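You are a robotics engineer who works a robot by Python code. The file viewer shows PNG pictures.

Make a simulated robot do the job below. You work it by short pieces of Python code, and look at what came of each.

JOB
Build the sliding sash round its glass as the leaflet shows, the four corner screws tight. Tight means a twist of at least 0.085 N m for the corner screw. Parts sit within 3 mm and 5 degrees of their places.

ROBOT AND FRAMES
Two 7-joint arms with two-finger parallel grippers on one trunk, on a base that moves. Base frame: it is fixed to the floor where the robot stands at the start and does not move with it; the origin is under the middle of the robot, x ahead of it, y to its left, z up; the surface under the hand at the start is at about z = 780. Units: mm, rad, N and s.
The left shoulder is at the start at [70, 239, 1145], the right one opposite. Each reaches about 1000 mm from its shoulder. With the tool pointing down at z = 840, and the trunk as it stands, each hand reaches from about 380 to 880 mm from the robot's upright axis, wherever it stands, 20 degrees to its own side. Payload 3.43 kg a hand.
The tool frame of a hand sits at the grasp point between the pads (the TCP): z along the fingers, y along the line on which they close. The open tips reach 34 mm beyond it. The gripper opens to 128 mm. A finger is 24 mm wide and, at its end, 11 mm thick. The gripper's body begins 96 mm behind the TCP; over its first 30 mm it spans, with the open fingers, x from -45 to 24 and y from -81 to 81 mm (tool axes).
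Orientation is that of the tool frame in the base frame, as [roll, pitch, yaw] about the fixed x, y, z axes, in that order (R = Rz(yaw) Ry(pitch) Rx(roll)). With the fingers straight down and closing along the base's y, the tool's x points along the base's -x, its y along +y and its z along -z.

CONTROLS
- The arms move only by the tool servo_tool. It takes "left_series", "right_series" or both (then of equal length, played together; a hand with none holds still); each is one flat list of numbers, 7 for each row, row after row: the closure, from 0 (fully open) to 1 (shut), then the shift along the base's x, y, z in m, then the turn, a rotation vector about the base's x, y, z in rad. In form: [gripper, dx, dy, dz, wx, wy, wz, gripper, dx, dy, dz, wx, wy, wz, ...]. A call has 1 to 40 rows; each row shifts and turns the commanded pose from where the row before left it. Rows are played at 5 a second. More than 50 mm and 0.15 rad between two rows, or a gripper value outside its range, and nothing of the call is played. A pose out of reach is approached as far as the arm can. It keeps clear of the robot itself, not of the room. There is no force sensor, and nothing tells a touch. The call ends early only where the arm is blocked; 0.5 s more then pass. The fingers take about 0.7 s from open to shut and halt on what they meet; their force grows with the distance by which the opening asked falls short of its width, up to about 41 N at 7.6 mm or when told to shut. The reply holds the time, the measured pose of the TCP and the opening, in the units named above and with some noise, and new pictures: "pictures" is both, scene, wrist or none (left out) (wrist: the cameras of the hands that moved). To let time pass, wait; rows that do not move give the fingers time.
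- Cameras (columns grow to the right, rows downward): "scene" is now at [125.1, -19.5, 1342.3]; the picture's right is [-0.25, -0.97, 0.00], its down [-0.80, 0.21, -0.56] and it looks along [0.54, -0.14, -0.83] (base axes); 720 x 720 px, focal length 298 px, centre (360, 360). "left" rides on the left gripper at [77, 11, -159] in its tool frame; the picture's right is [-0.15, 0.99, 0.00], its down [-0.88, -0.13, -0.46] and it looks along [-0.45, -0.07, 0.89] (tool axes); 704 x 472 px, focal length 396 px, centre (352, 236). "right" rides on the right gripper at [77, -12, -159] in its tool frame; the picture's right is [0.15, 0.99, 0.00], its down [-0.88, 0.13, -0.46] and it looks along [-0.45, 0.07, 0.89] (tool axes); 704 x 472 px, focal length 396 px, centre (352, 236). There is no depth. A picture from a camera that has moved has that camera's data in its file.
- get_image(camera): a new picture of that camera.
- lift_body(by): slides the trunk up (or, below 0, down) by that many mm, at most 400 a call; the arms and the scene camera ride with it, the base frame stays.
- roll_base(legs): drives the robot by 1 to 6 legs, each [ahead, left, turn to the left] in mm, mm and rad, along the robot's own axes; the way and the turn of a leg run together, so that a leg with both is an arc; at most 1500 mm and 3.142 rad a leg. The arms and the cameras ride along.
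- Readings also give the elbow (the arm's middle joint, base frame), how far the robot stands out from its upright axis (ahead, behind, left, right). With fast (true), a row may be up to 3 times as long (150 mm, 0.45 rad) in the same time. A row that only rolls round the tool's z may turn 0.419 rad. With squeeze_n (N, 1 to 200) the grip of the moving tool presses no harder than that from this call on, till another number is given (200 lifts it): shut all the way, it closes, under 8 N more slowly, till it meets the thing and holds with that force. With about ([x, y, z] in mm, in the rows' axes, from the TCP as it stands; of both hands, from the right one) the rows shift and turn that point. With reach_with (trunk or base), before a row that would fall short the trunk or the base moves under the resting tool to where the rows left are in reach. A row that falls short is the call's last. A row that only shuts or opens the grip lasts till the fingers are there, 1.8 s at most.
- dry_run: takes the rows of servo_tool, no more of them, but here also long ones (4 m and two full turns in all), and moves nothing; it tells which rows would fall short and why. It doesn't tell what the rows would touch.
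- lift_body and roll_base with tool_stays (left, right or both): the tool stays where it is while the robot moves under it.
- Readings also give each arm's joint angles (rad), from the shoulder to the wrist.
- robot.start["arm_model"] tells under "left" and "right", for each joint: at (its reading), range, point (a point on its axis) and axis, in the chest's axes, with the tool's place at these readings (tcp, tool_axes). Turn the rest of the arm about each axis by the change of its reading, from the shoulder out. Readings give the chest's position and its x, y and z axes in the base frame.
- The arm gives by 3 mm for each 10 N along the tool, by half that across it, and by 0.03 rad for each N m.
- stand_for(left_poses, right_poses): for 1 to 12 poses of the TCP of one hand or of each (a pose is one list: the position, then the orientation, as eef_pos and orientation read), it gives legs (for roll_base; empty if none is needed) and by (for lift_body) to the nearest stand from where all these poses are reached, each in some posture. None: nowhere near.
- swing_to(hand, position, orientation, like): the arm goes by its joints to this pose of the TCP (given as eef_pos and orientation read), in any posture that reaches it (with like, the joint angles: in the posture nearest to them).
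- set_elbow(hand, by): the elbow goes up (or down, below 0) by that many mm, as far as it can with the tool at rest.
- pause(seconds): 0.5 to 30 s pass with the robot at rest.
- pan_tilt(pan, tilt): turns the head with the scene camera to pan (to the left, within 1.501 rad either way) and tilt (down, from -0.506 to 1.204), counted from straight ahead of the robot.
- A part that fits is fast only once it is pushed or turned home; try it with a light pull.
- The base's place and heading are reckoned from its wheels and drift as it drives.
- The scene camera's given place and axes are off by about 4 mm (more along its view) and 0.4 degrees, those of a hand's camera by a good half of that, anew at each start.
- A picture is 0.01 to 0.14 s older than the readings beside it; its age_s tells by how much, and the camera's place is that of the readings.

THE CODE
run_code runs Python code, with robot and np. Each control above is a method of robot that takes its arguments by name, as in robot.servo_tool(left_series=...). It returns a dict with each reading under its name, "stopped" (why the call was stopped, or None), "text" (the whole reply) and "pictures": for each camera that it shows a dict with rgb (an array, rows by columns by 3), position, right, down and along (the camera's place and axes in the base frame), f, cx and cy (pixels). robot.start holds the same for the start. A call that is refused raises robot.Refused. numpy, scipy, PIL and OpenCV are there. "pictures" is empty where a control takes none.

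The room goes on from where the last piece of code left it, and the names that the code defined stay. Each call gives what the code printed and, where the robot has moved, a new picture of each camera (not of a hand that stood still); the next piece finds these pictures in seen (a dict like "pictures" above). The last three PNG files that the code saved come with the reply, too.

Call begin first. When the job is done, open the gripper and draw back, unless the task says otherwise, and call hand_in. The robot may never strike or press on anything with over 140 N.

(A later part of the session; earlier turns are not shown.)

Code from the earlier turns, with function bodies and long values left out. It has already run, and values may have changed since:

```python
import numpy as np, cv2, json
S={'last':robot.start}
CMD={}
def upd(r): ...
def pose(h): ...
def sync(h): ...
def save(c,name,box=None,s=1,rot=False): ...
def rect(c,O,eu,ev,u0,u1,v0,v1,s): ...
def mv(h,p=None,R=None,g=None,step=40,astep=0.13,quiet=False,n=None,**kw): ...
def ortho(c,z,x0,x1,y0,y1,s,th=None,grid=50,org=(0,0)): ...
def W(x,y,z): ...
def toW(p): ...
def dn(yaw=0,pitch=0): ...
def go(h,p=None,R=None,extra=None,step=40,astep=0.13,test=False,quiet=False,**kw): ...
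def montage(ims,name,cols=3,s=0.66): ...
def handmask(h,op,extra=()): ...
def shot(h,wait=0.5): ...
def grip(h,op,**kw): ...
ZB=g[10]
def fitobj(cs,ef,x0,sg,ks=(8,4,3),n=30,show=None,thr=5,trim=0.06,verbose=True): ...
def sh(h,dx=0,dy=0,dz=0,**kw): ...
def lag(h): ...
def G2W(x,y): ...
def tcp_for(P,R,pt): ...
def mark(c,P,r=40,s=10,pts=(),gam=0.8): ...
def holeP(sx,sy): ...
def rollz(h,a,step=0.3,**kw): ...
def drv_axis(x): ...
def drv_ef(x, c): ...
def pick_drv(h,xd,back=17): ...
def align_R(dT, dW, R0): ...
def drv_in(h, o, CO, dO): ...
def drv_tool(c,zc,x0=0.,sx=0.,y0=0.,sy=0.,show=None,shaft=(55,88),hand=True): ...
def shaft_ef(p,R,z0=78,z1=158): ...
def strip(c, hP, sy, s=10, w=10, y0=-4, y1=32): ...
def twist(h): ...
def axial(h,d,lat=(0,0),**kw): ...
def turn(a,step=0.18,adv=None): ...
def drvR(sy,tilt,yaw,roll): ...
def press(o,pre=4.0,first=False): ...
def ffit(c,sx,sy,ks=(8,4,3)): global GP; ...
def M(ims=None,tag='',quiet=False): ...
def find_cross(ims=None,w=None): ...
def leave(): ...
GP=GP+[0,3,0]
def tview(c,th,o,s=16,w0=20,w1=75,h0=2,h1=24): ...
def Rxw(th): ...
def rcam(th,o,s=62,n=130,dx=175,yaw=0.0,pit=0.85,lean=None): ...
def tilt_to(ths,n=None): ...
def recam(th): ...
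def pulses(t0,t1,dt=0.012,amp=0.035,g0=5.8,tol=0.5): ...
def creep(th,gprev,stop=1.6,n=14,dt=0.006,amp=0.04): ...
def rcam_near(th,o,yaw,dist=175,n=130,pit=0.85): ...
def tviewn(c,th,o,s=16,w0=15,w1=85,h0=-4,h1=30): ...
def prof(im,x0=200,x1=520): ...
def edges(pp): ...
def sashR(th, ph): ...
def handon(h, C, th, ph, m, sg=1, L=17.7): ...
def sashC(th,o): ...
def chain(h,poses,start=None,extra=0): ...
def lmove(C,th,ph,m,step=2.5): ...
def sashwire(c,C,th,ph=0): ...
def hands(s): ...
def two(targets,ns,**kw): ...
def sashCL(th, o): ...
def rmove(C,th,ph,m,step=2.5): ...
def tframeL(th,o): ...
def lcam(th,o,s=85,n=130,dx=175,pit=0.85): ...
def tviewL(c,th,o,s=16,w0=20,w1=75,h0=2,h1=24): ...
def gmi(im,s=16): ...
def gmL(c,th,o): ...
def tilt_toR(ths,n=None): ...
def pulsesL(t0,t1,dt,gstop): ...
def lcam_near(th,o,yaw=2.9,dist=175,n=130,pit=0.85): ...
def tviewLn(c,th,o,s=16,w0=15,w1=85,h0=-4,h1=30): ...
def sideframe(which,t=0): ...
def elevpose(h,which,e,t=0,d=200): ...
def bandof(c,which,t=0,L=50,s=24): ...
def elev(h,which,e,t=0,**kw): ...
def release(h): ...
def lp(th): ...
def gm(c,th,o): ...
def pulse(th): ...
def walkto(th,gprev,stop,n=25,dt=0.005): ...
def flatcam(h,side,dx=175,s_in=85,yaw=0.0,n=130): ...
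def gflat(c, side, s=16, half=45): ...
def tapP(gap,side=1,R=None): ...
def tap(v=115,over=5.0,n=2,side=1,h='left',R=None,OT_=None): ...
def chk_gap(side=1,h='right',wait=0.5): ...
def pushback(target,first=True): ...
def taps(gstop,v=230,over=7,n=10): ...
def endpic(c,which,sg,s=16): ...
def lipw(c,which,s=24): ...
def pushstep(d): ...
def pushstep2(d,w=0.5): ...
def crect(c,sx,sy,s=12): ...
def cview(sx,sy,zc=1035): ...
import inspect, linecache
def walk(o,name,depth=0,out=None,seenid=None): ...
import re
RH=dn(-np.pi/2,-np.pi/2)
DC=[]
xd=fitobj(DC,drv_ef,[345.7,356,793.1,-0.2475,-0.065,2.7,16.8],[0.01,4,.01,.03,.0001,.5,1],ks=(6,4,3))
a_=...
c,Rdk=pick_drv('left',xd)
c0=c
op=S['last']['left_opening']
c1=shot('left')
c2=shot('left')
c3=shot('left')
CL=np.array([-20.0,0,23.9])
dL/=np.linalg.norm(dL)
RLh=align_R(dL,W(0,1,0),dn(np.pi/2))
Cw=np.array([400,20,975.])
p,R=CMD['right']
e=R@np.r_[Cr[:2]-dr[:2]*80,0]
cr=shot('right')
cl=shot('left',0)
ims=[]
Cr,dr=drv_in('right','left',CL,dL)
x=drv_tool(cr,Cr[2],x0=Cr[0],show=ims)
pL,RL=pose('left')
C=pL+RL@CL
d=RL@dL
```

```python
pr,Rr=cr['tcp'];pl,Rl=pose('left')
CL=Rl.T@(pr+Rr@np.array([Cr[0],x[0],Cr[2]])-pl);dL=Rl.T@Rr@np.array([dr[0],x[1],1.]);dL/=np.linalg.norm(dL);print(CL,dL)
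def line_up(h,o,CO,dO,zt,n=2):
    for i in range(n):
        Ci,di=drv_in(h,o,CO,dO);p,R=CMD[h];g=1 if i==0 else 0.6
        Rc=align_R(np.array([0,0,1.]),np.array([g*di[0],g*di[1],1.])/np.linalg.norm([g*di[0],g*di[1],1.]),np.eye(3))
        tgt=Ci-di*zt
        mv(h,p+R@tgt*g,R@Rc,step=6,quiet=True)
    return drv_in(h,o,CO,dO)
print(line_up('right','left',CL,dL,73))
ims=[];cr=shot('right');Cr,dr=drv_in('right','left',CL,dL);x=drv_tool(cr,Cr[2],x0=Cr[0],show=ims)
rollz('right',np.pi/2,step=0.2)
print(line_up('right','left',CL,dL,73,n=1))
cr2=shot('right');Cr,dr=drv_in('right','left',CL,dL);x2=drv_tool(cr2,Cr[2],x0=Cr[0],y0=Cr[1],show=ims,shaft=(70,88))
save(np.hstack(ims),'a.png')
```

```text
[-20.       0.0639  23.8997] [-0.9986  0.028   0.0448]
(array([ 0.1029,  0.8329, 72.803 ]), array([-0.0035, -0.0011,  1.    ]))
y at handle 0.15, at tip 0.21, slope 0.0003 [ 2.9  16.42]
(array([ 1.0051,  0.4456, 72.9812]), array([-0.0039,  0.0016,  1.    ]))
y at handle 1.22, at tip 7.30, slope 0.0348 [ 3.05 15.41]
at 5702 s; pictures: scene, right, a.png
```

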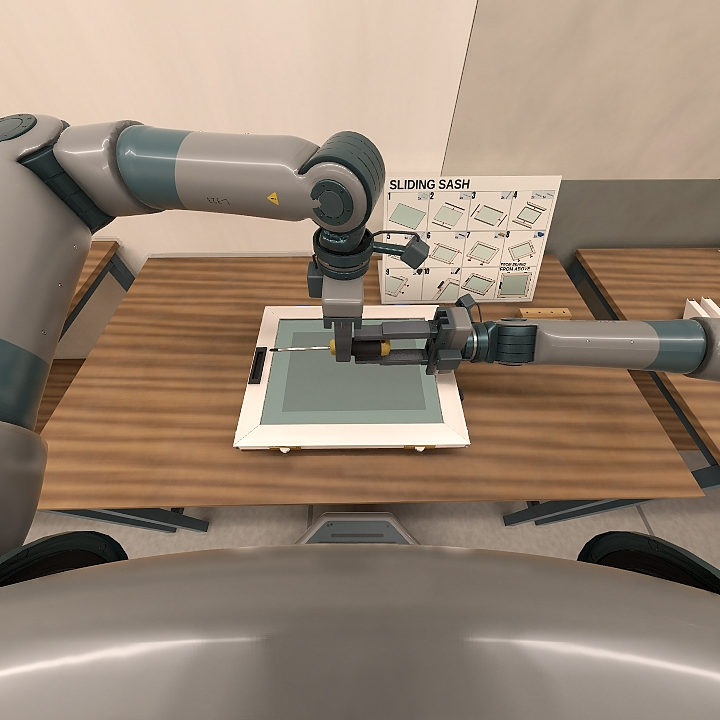

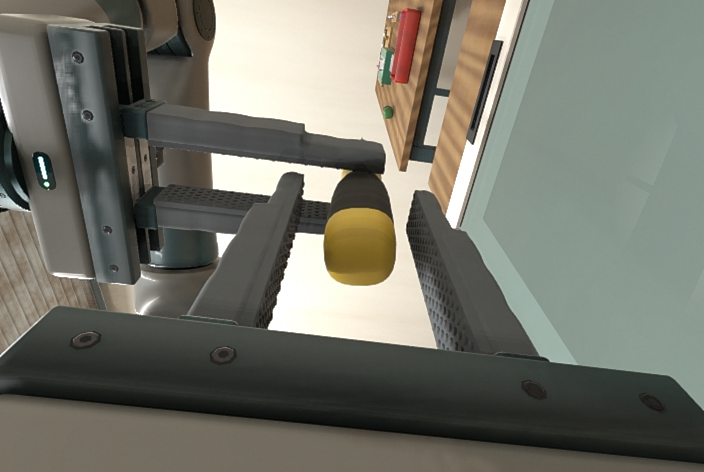

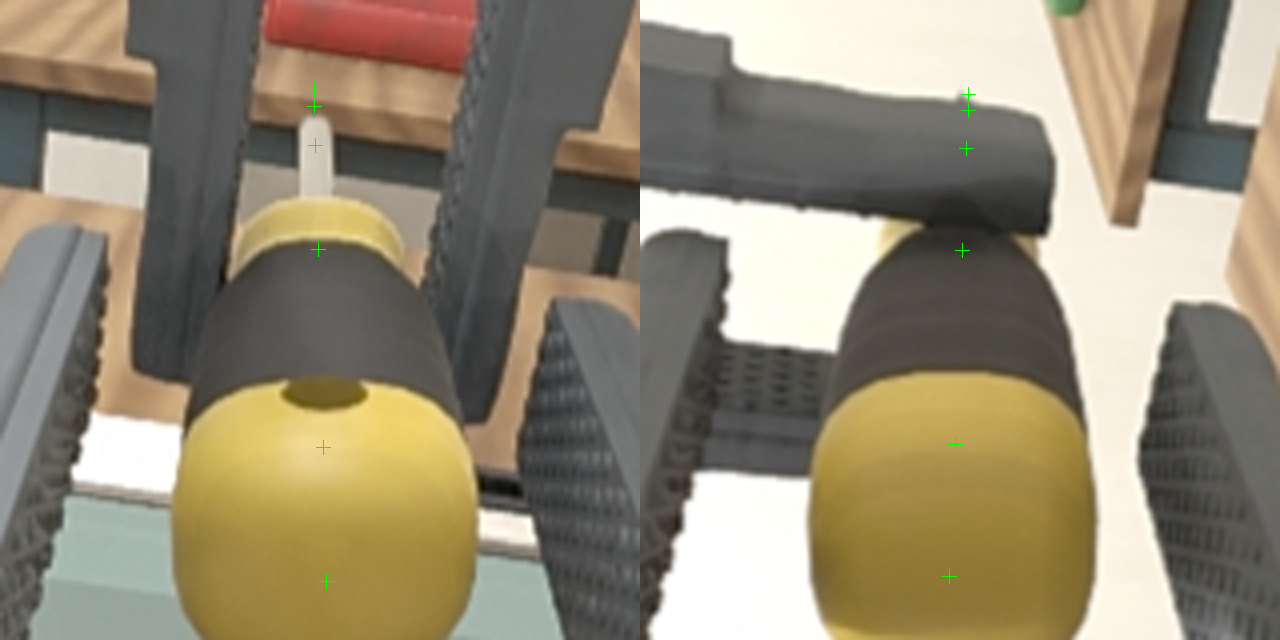

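```python
pr,Rr=cr2['tcp'];pl,Rl=pose('left')
CL=Rl.T@(pr+Rr@np.array([Cr[0],x2[0],Cr[2]])-pl);dL=Rl.T@Rr@np.array([dr[0],x2[1],1.]);dL/=np.linalg.norm(dL);print(CL,dL)
print(line_up('right','left',CL,dL,73,n=2))
ims=[];cr2=shot('right');Cr,dr=drv_in('right','left',CL,dL);x2=drv_tool(cr2,Cr[2],x0=Cr[0],y0=Cr[1],show=ims,shaft=(100,101))
e=x2[0]-70*x2[1];assert abs(e)<2
if abs(e)>0.5: p,R=CMD['right'];mv('right',p+R[:,1]*e,quiet=True)
op=grip('right',0,squeeze_n=200);upd(robot.pause(seconds=0.6));op=S['last']['right_opening'];print(op,lag('left'),lag('right'));assert 26<op<32
grip('left',60,squeeze_n=200);upd(robot.pause(seconds=0.5))
sh('left',dz=60,step=15,quiet=True)
cr3=shot('right');x3=drv_tool(cr3,73,x0=0.5,y0=0,show=ims,shaft=(25,88));print(cr3['open'])
save(np.hstack(ims),'a.png')
```

```text
[-19.8519   0.0824  27.3064] [-0.9966  0.0281  0.078 ]
(array([ 0.6185,  2.023 , 73.1966]), array([0.0038, 0.0028, 1.    ]))
y at handle 1.34, at tip 3.04, slope 0.0098 [ 0.43 15.37]
28.6 [ 0.4  1.8 -0.5] [-0.4 -1.2 -0.2]
y at handle -0.12, at tip -0.93, slope -0.0047 [ 2.75 15.48]
28.6
at 5708 s; pictures: scene, right, left, a.png
```

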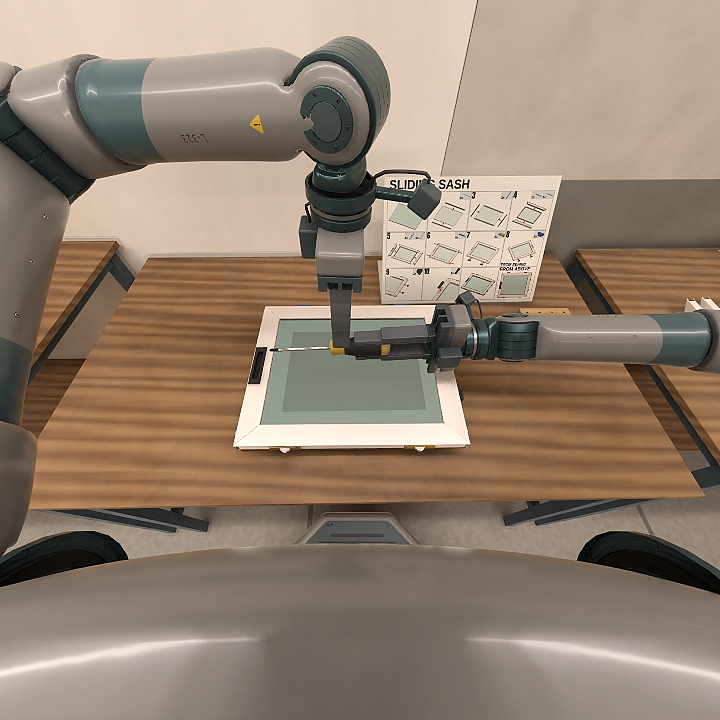

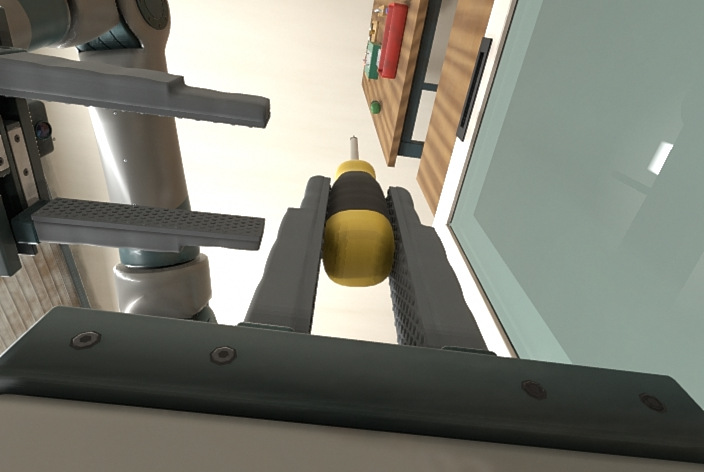

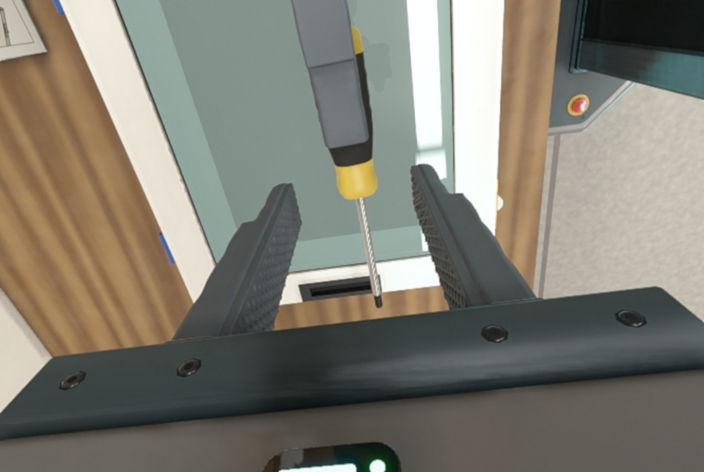

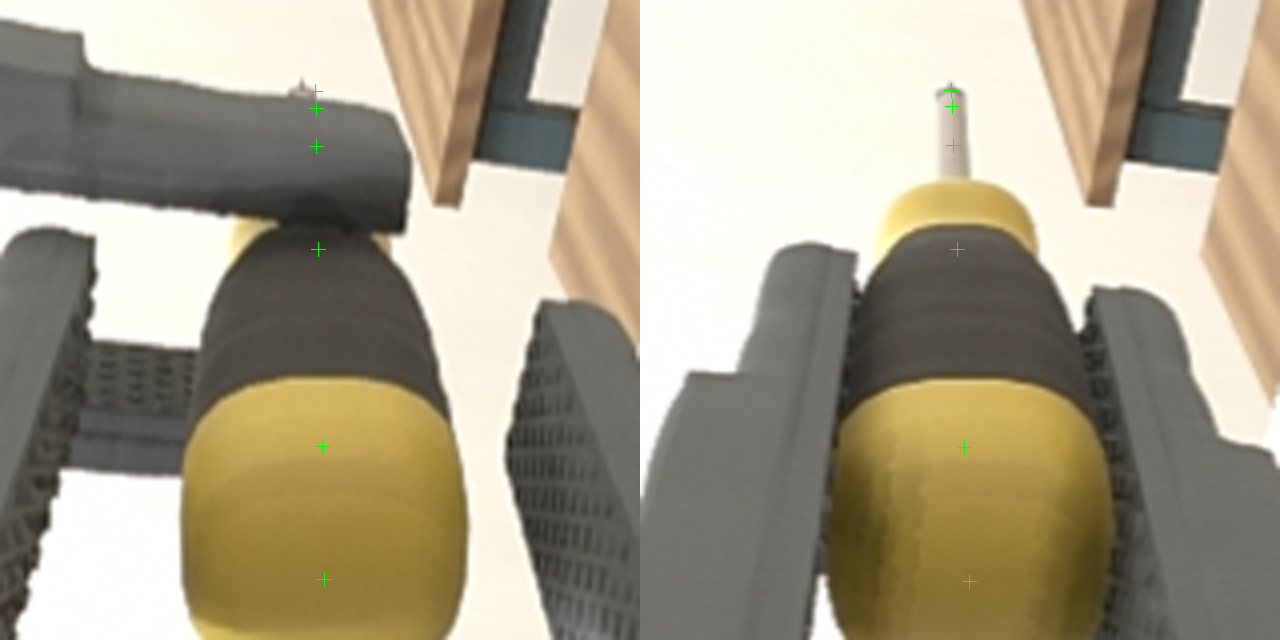

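```python
grip('left',128)
go('left',W(400,110,1030),dn(np.pi/2),extra=0,quiet=True)
cl=shot('left');p,R=pose('right')
cl['mask']=handmask('left',128)
x=fitobj([cl],shaft_ef(p,R),[0,0,-0.3,3],[3,.03,.001,.3],ks=(5,3,2),n=50)
a=rect(cl,p,R[:,2],R[:,0],60,190,-12,12,10).copy()
for z in range(70,190,10): cv2.drawMarker(a,(int((z-60)*10),120),(0,255,0),cv2.MARKER_CROSS,10,1)
go('left',W(400,40,1060),dn(np.pi/2),extra=0,quiet=True)
cl2=shot('left')
x2=fitobj([cl2],shaft_ef(p,R),[0,0,-0.3,3],[3,.03,.001,.3],ks=(5,3,2),n=50)
b=rect(cl2,p,R[:,2],R[:,0],-70,190,-25,25,5).copy()
for z in range(-60,190,10): cv2.drawMarker(b,(int((z+70)*5),125),(0,255,0),cv2.MARKER_CROSS,10,1)
save(np.vstack([a,b]),'a.png')
go('left',W(400,150,1080),dn(np.pi/2),extra=0,quiet=True)
rollz('right',-np.pi/2)
TIPD=np.array([1.3,-0.4,176.])
for sx in (-1,1):
    for ro in (-60,-38,0,60):
        R_=drvR(-1,0.05,0,ro);print(sx,ro,go('right',tcp_for(holeP(sx,-1)+[0,-8,0],R_,TIPD),R_,extra=0,test=True))
```

```text
fit [ 0.0879  0.0134 -0.3     1.0884] +- [0.114 0.002 0.001 0.037] res 0.06 [(0, 0, 50), (0, 1, 50)]
fit [ 0.3611  0.0129 -0.3     1.1295] +- [0.152 0.002 0.001 0.048] res 0.07 [(0, 0, 50), (0, 1, 49)]
ok extra 0
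-1 -60 True
ok extra 0
-1 -38 True
ok extra 0
-1 0 True
ok extra 0
-1 60 True
ok extra 0
1 -60 True
ok extra 0
1 -38 True
ok extra 0
1 0 True
ok extra 0
1 60 True
at 5716 s; pictures: scene, right, left, a.png
```

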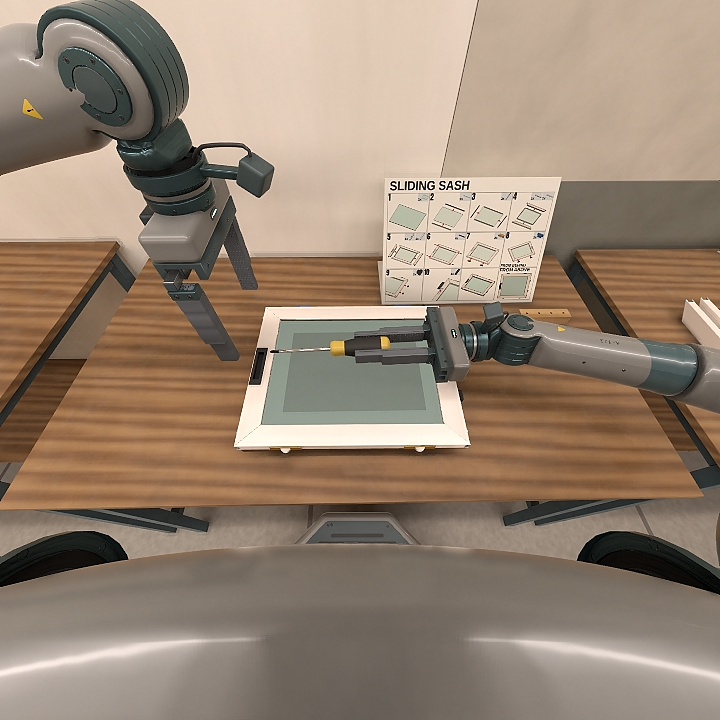

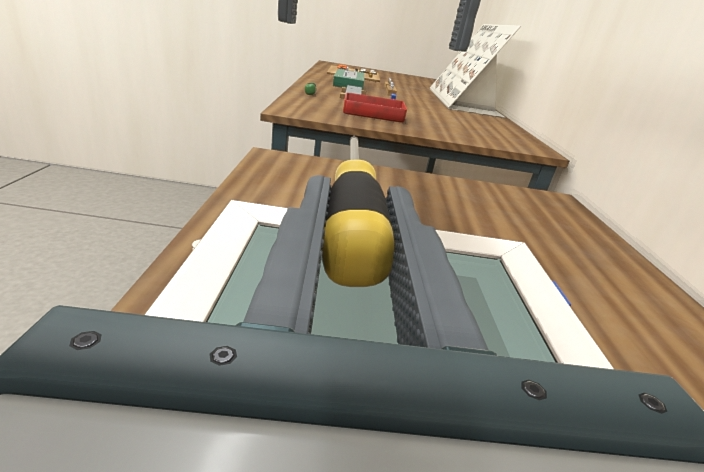

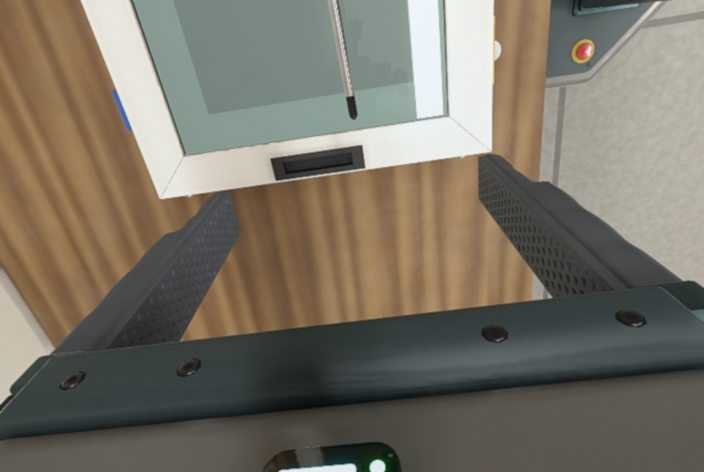

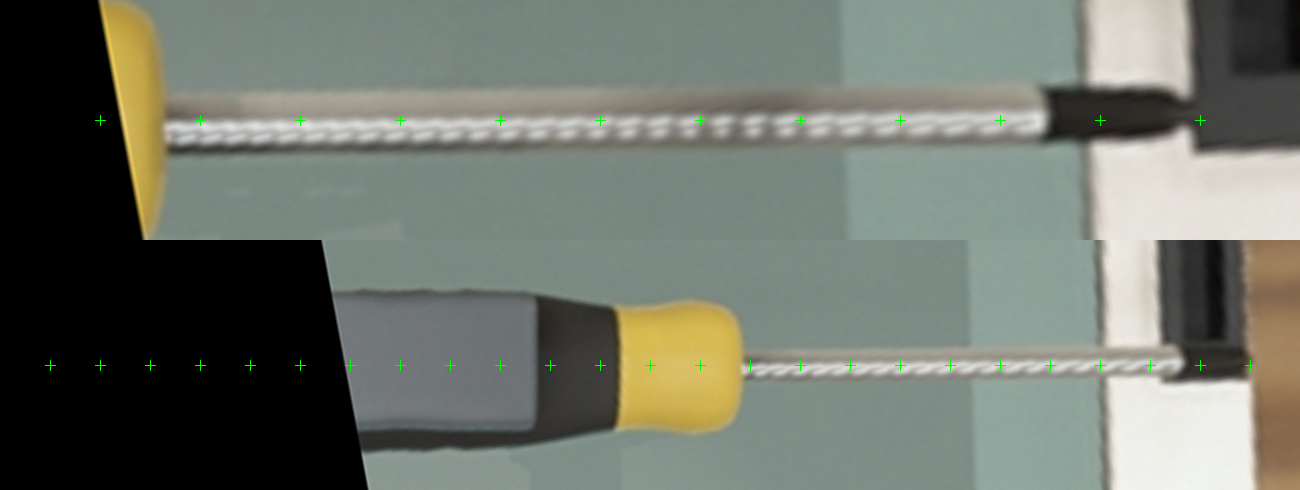

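```python
TIPD=np.array([0.9,-0.4,178.])
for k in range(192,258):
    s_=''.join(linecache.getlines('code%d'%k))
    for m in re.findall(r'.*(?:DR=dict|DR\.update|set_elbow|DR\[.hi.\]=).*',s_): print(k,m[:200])
hN=holeP(-1,-1);RDv=drvR(-1,0.05,0,0)
go('right',tcp_for(hN+[60,-20,120],RDv,TIPD),RDv,extra=0)
go('right',tcp_for(hN+[0,-35,45],RDv,TIPD),RDv,extra=0,step=25);print(toW(S['last']['right_elbow']))
grip('left',0,squeeze_n=200)
pp=G2W(-153,-166)
go('left',W(380,-80,980),dn(np.pi/2),extra=0,quiet=True)
RW=dn(np.pi/2+GP[2],-0.1)
go('left',W(*pp,ZB+18+34.7+14),RW,extra=0)
c=shot('left');print(ffit(c,-1,-1),GP)
save(ortho(c,ZB+18,255,375,-270,-150,7,grid=10),'a.png')
```

```text
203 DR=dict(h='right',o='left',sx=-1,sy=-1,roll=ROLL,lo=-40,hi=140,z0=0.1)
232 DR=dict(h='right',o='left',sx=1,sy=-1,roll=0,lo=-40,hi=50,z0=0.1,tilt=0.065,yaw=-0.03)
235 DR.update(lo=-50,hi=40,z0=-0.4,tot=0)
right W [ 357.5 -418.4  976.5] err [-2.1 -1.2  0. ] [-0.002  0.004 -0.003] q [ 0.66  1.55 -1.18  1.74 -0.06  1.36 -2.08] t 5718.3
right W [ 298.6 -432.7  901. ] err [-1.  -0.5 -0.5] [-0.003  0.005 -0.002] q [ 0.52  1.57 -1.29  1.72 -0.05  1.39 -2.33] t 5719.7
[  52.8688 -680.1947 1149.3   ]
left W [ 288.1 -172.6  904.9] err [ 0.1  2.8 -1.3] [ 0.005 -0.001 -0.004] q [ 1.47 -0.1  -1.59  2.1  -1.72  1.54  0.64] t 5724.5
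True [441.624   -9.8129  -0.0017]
at 5725 s; pictures: scene, right, left, a.png
```

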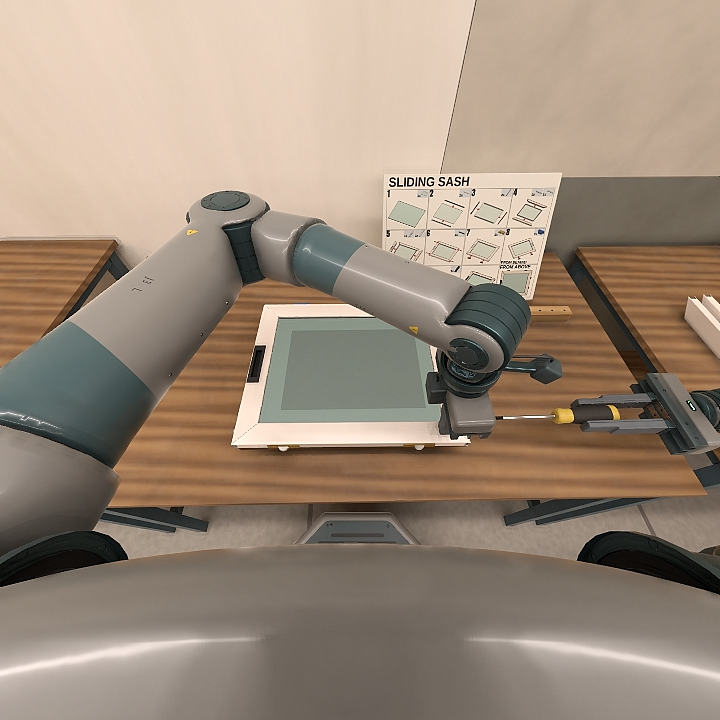

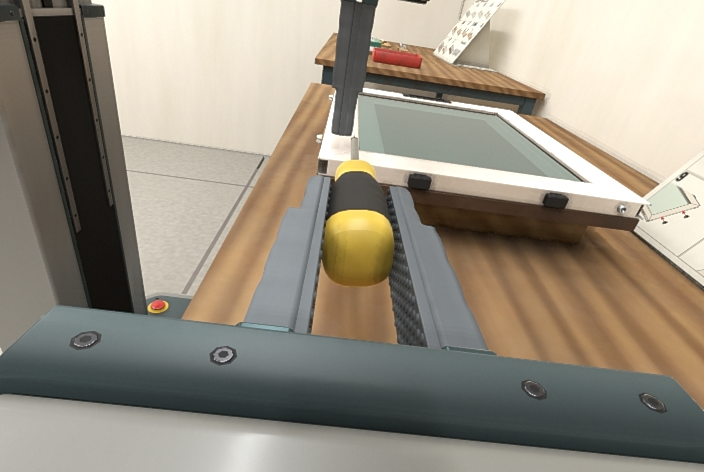

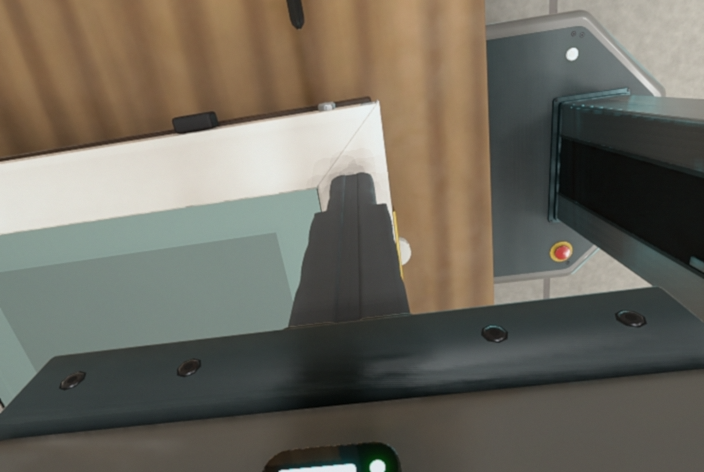

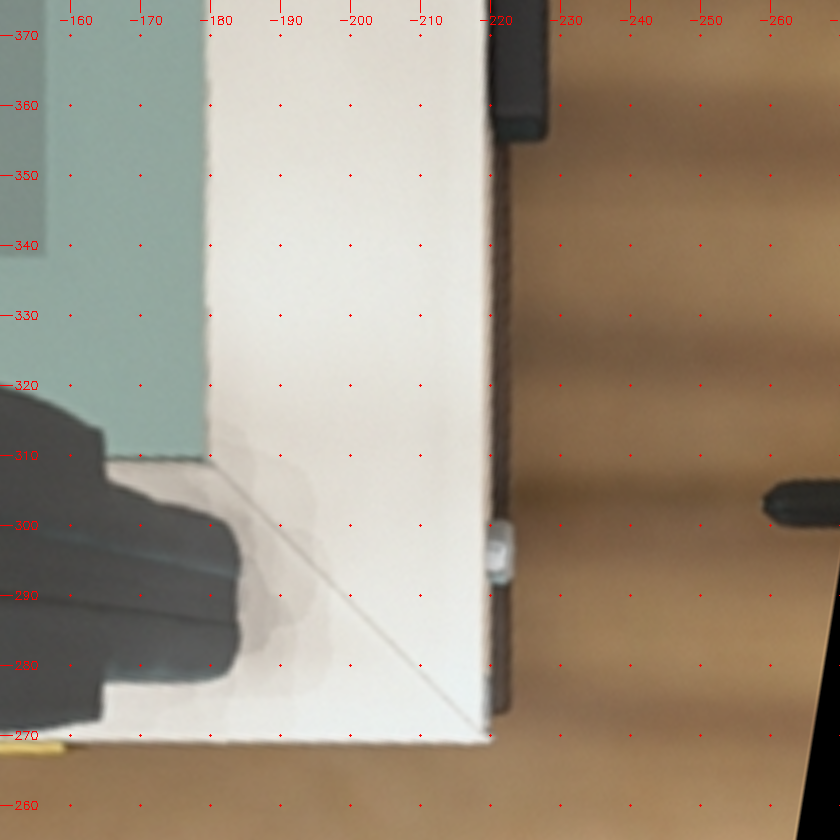

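```python
press('left',pre=4,first=True)
DR=dict(h='right',o='left',sx=-1,sy=-1,roll=0,lo=-40,hi=100,z0=0.0,x0=0.0,tilt=0.05,yaw=0,tot=0,f2=3.7)
GP[0]-=2.5
c=shot('left',0);print(ffit(c,-1,-1),GP)
hP=holeP(-1,-1);R=drvR(-1,0.05,0,0)
go('right',tcp_for(hP+[0.7,-26,15],R,TIPD),R,extra=0,quiet=True,step=15)
go('right',tcp_for(hP+[0.7,-15,0.8],R,TIPD),R,extra=0,step=6)
ims=[];w=M(ims);turn(-38,adv=0,step=0.3);w=M(ims)
montage(ims,'a.png',cols=2,s=1.4)
```

```text
press off [ 0.4  2.8 -1. ] z [np.float64(894.8), np.float64(893.2)] lag [0.3 2.3 2.9]
True [439.124  -10.3383  -0.0022]
right W [ 297.6 -414.1  858.3] err [-0.8 -1.3  1. ] [-0.002  0.004 -0.005] q [ 0.48  1.49 -1.31  1.69 -0.07  1.34 -2.38] t 5728.9
 0 xb -0.01 tip 15.98 xh -1.30 f2 3.77 ly 1.40 hz -0.27 gy 3.02 yaw -1.06 depth -12.20 3.7
 -38 xb 1.58 tip 16.13 xh -0.20 f2 3.79 ly 1.60 hz 1.32 gy 3.09 yaw -1.21 depth -12.33 9.1
at 5732 s; pictures: scene, right, left, a.png
```

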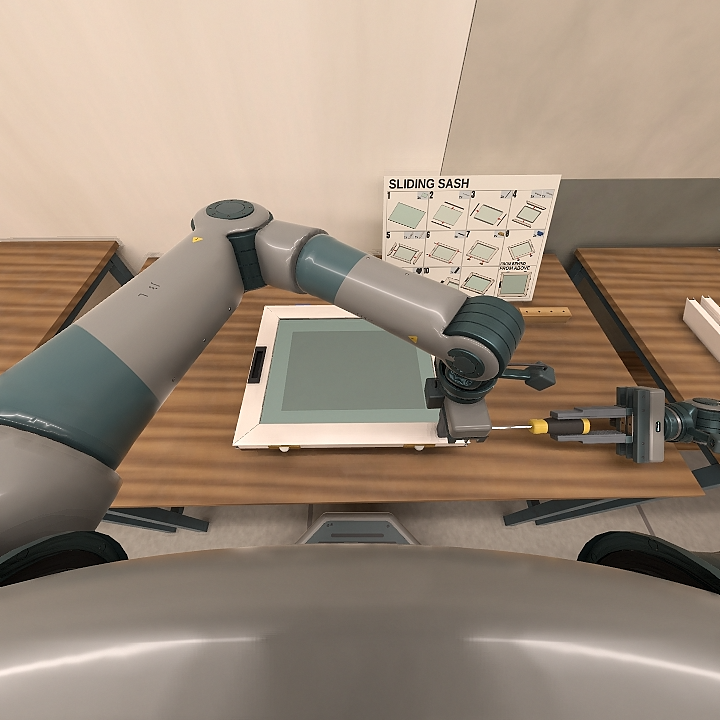

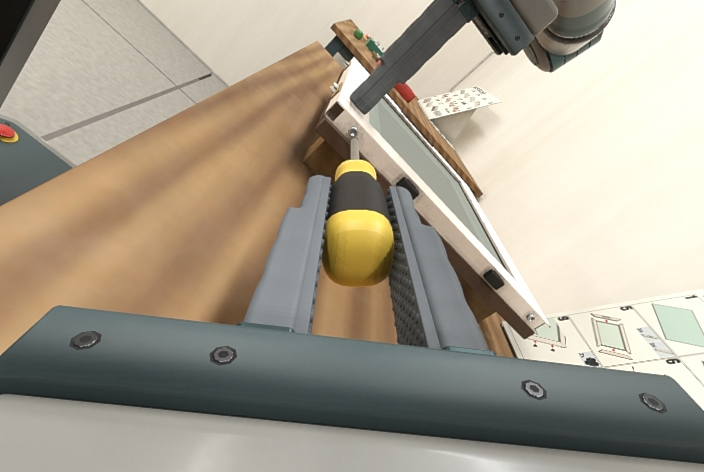

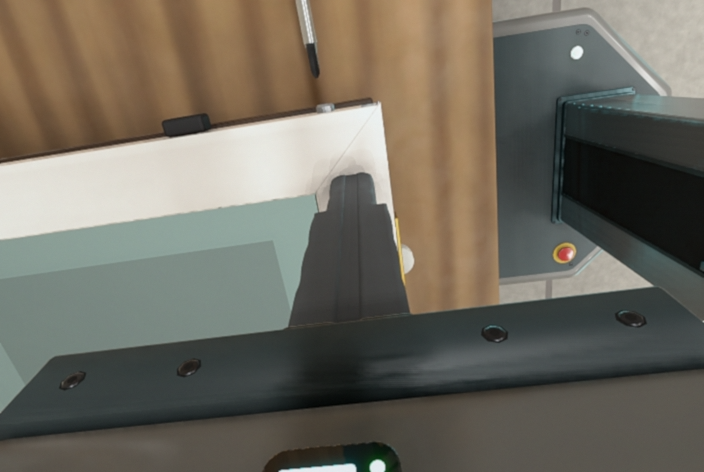

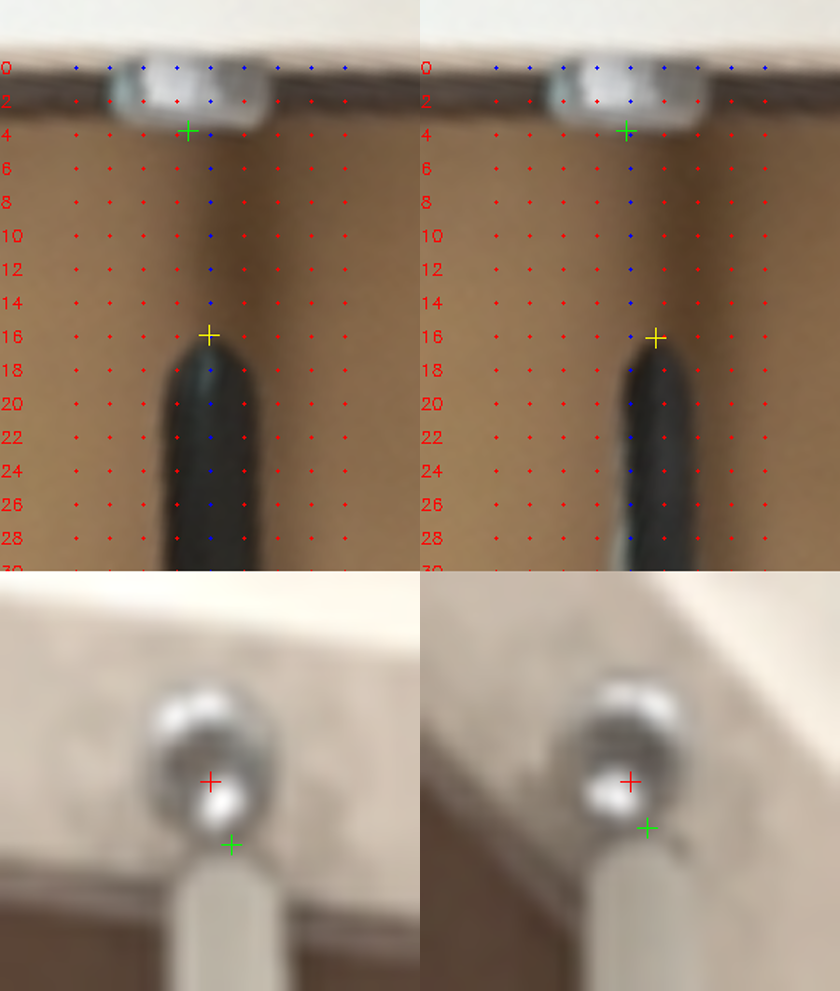

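```python
TIPD=np.array([0.7,-1.2,178.])
ims=[];w=M(ims)
axial('right',-w['depth']-4.0,lat=(0.8*(w['xh']-w['xb']),0.7*(0.0-w['hz'])),step=3);w=M(ims)
axial('right',-w['depth']-1.5,lat=(0.8*(w['xh']-w['xb']),0.7*(0.1-w['hz'])),step=3);w=M(ims)
montage(ims,'a.png',cols=3,s=1.2)
```

```text
-38 xb 1.78 tip 16.15 xh -0.10 f2 3.79 ly 1.60 hz 0.81 gy 3.09 yaw -1.26 depth -12.36 9.1
 -38 xb -0.01 tip 7.95 xh -0.00 f2 3.80 ly 2.60 hz -0.68 gy 3.09 yaw -1.19 depth -4.15 9.1
 -38 xb -0.11 tip 5.24 xh -0.00 f2 3.78 ly 2.80 hz -0.88 gy 3.09 yaw -1.18 depth -1.46 9.1
at 5735 s; pictures: scene, right, a.png
```

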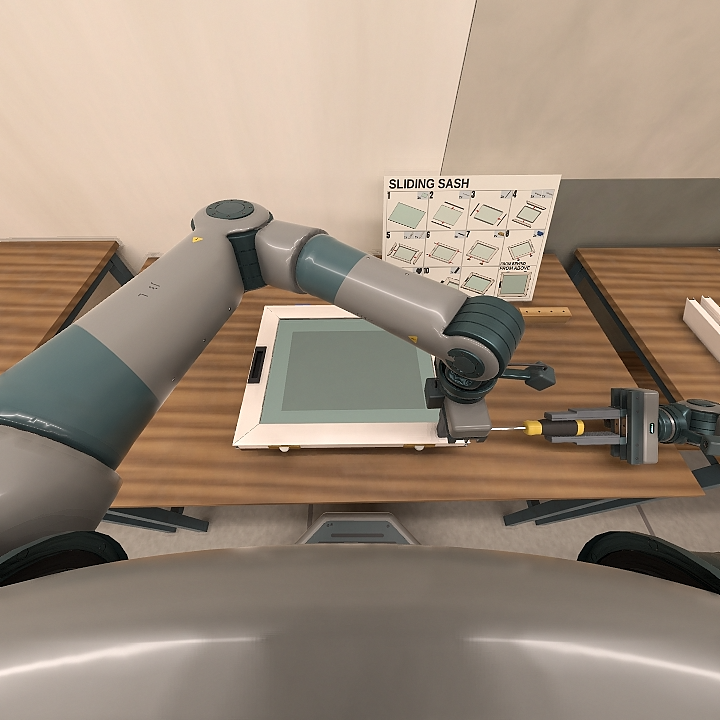

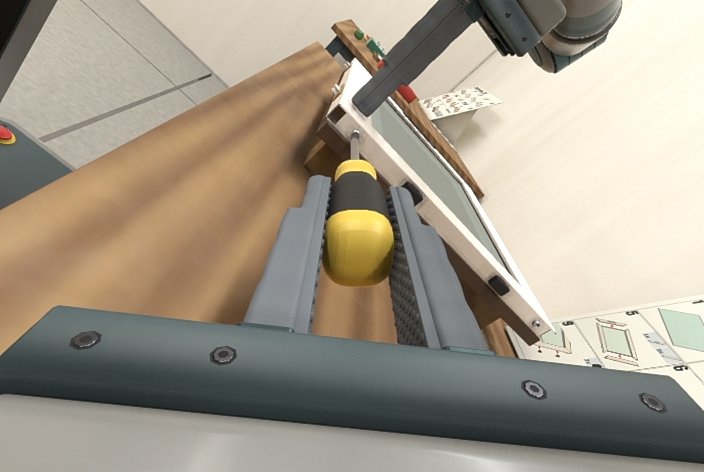

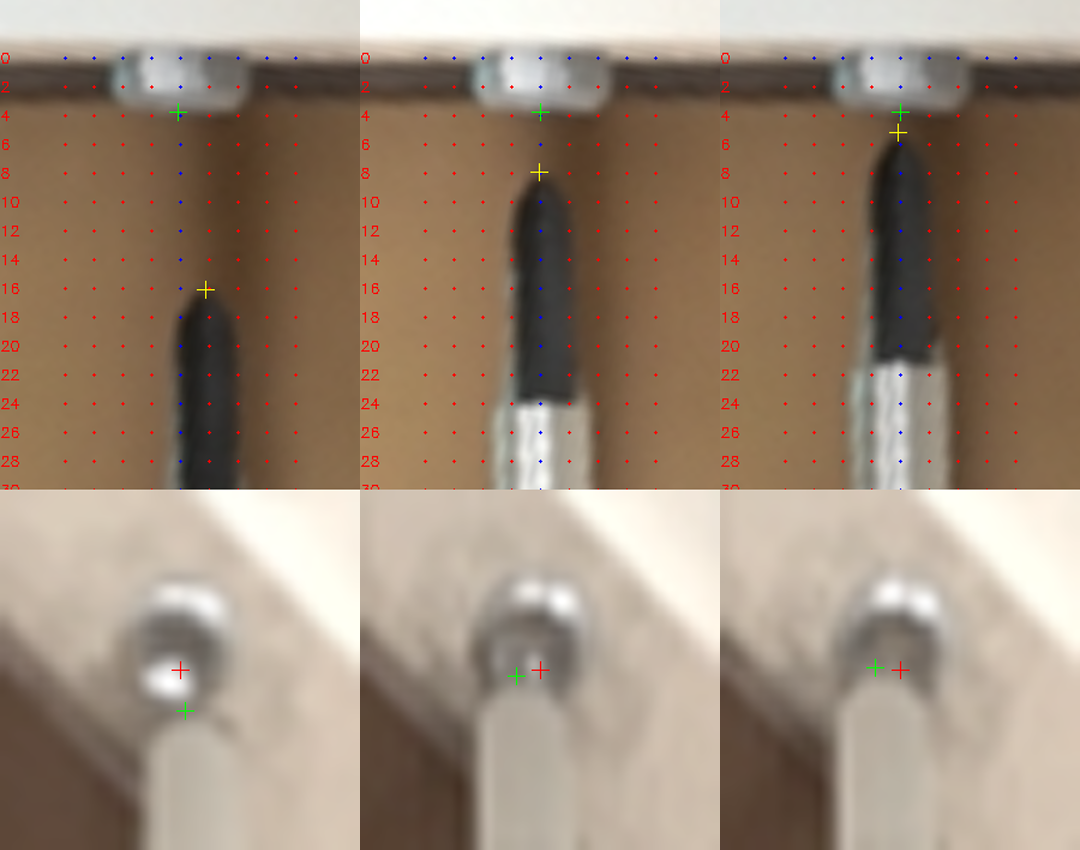

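```python
TIPD=np.array([0.7,-0.7,178.])
axial('right',0.5,lat=(0.1,0.6));w=M()
ims=[];w=find_cross(ims,w);montage(ims[-10:],'a.png',cols=5,s=1)
print(lag('left'),lag('right'),S['last']['right_opening'])
```

```text
-38 xb -0.31 tip 4.05 xh -0.00 f2 3.80 ly 0.70 hz 0.29 gy 3.10 yaw -1.11 depth -0.25 9.1
 -38 xb 0.08 tip 1.03 xh 0.10 f2 3.77 ly 3.70 hz 0.22 gy 2.89 yaw -1.65 depth 2.73 -1.0
 -28 xb 0.46 tip 0.96 xh 0.40 f2 3.85 ly 3.70 hz 0.15 gy 2.68 yaw -3.12 depth 2.89 3.1
 -18 xb 0.16 tip 1.00 xh 0.10 f2 3.82 ly 3.60 hz 0.04 gy 2.67 yaw -3.16 depth 2.81 0.9
 -8 xb -0.04 tip 1.04 xh 0.00 f2 3.81 ly 4.80 hz -0.06 gy 2.67 yaw -3.10 depth 2.77 -0.0
 2 xb -0.04 tip 1.04 xh -0.00 f2 3.84 ly 4.90 hz 0.01 gy 2.66 yaw -3.14 depth 2.80 4.9
 12 xb 0.06 tip 0.88 xh -0.00 f2 3.79 ly 4.70 hz -0.17 gy 2.66 yaw -3.03 depth 2.91 3.7
 22 xb 0.76 tip 0.07 xh 0.10 f2 3.83 ly 2.50 hz 0.10 gy 2.66 yaw -3.14 depth 3.76 0.9
[0.5 1.8 2.8] [-1.8 -2.5  0.5] 28.6
at 5744 s; pictures: scene, right, a.png
```

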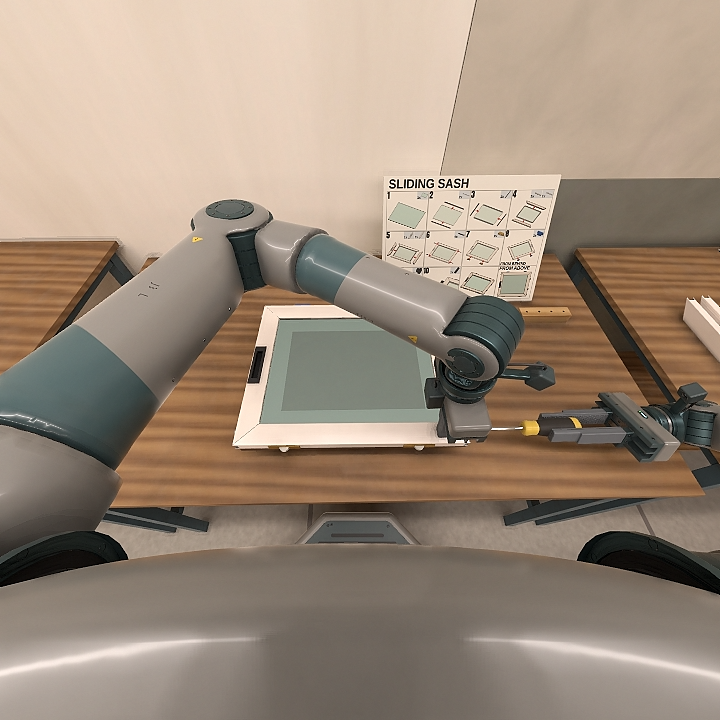

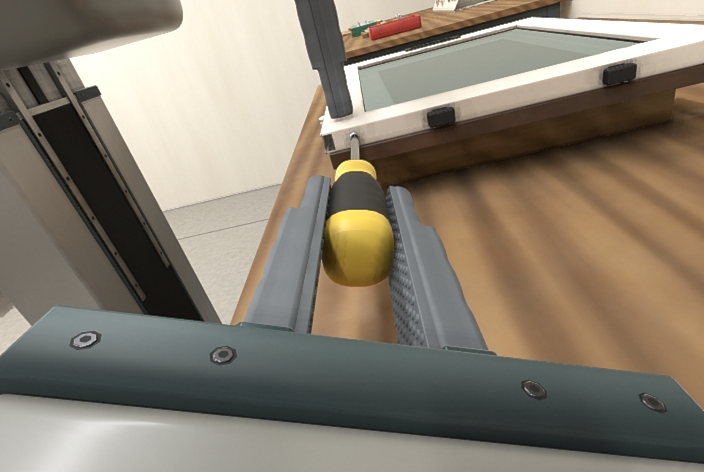

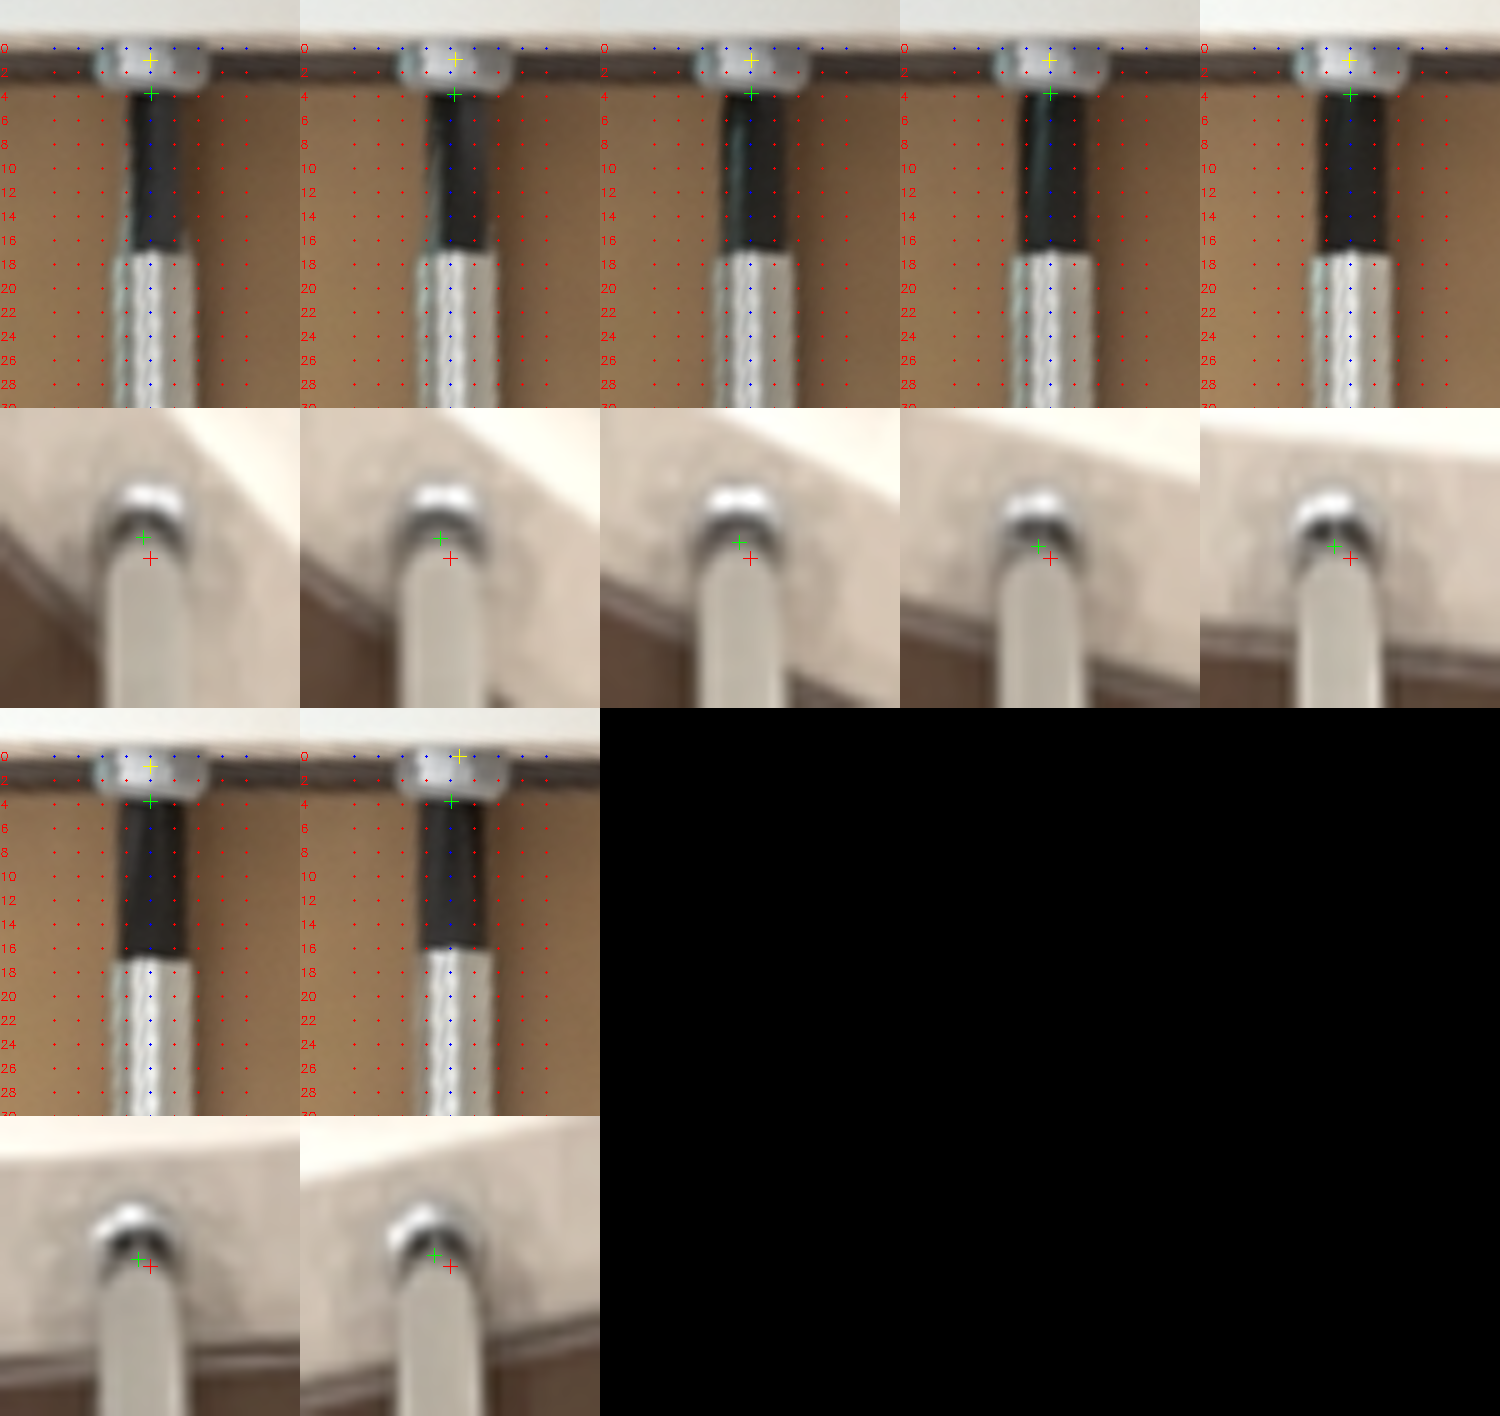

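```python
def stall(nmax=14,deg=2,lim=11,kym=None):
    h=DR['h'];L=[]
    for i in range(nmax):
        if DR['roll']+deg>DR['hi']+0.01: break
        turn(deg,adv=0);L.append((DR['roll'],round(twist(h)[2]*1000,1),S['last'][h+'_opening']))
        if kym is not None: kym.append(strip(shot(DR['o'],0),holeP(DR['sx'],DR['sy']),DR['sy'],s=16,w=7,y0=-1,y1=7))
        ref=np.median([l[1] for l in L[:3]]) if len(L)>2 else 1.0
        if ref-L[-1][1]>lim or L[-1][2]>29.2: break
    print([(a,float(b),c) for a,b,c in L]);return L
axial('right',0.8)
kym=[];L=stall(kym=kym);w=M();montage(kym,'a.png',cols=7,s=1)
```

```text
[(24, 2.1, 28.6), (26, 2.6, 28.6), (28, -1.4, 28.6), (30, -9.0, 28.6)]
 30 xb -0.22 tip 0.13 xh -0.20 f2 3.84 ly 3.80 hz -0.08 gy 2.88 yaw -1.55 depth 3.72 -7.0
at 5747 s; pictures: scene, right, a.png
```

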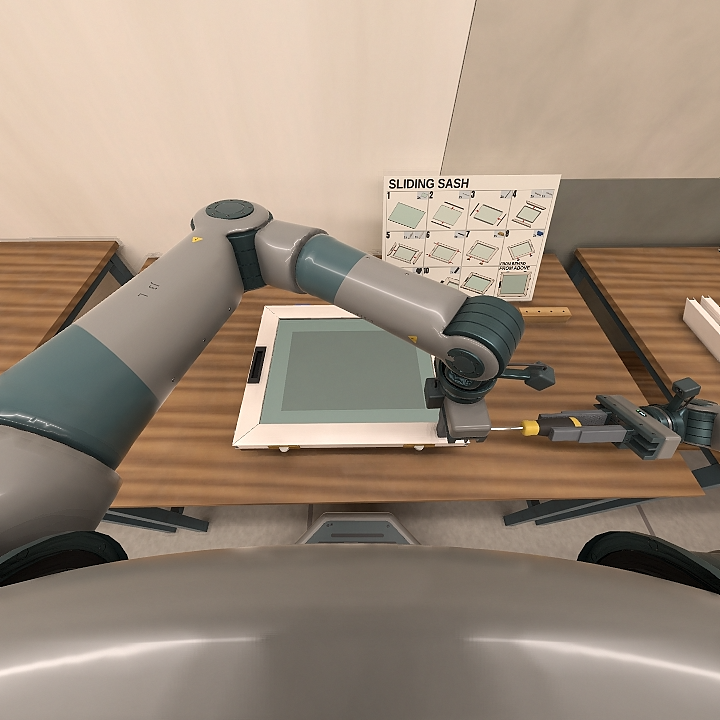

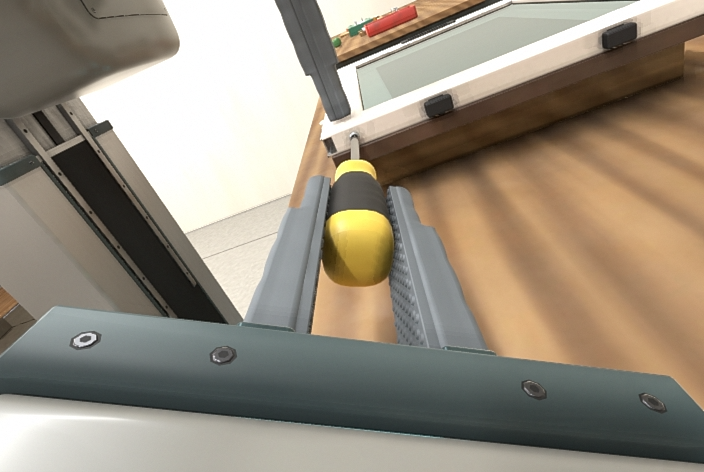

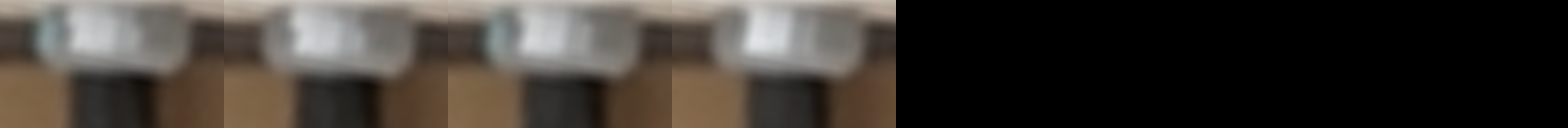

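```python
out=[]
for a in (1.5,-2,-2):
    turn(a,adv=0);out.append((DR['roll'],float(twist('right')[2]*1000),S['last']['right_opening']));kym.append(strip(shot('left',0),holeP(-1,-1),-1,s=16,w=7,y0=-1,y1=7))
print(out);RECHK={(-1,-1):(L,out)}
axial('right',-8,step=4);w=M();kym.append(strip(shot('left',0),holeP(-1,-1),-1,s=16,w=7,y0=-1,y1=7))
montage(kym,'a.png',cols=4,s=2)
assert w['depth']<0
axial('right',-25,step=12);turn(-DR['roll'],adv=0,step=0.3);sh('right',0,0,50,quiet=True);sync('right')
sh('left',0,0,10,quiet=True,step=5);sh('left',0,6,45,quiet=True,step=15)
```

```text
[(31.5, -11.299999999999999, 28.6), (29.5, 3.5, 28.6), (27.5, 7.3, 28.6)]
 27.5 xb -0.51 tip 6.06 xh -0.20 f2 3.77 ly 1.50 hz -0.29 gy 2.98 yaw -1.36 depth -2.29 7.3
at 5755 s; pictures: scene, right, left, a.png
```

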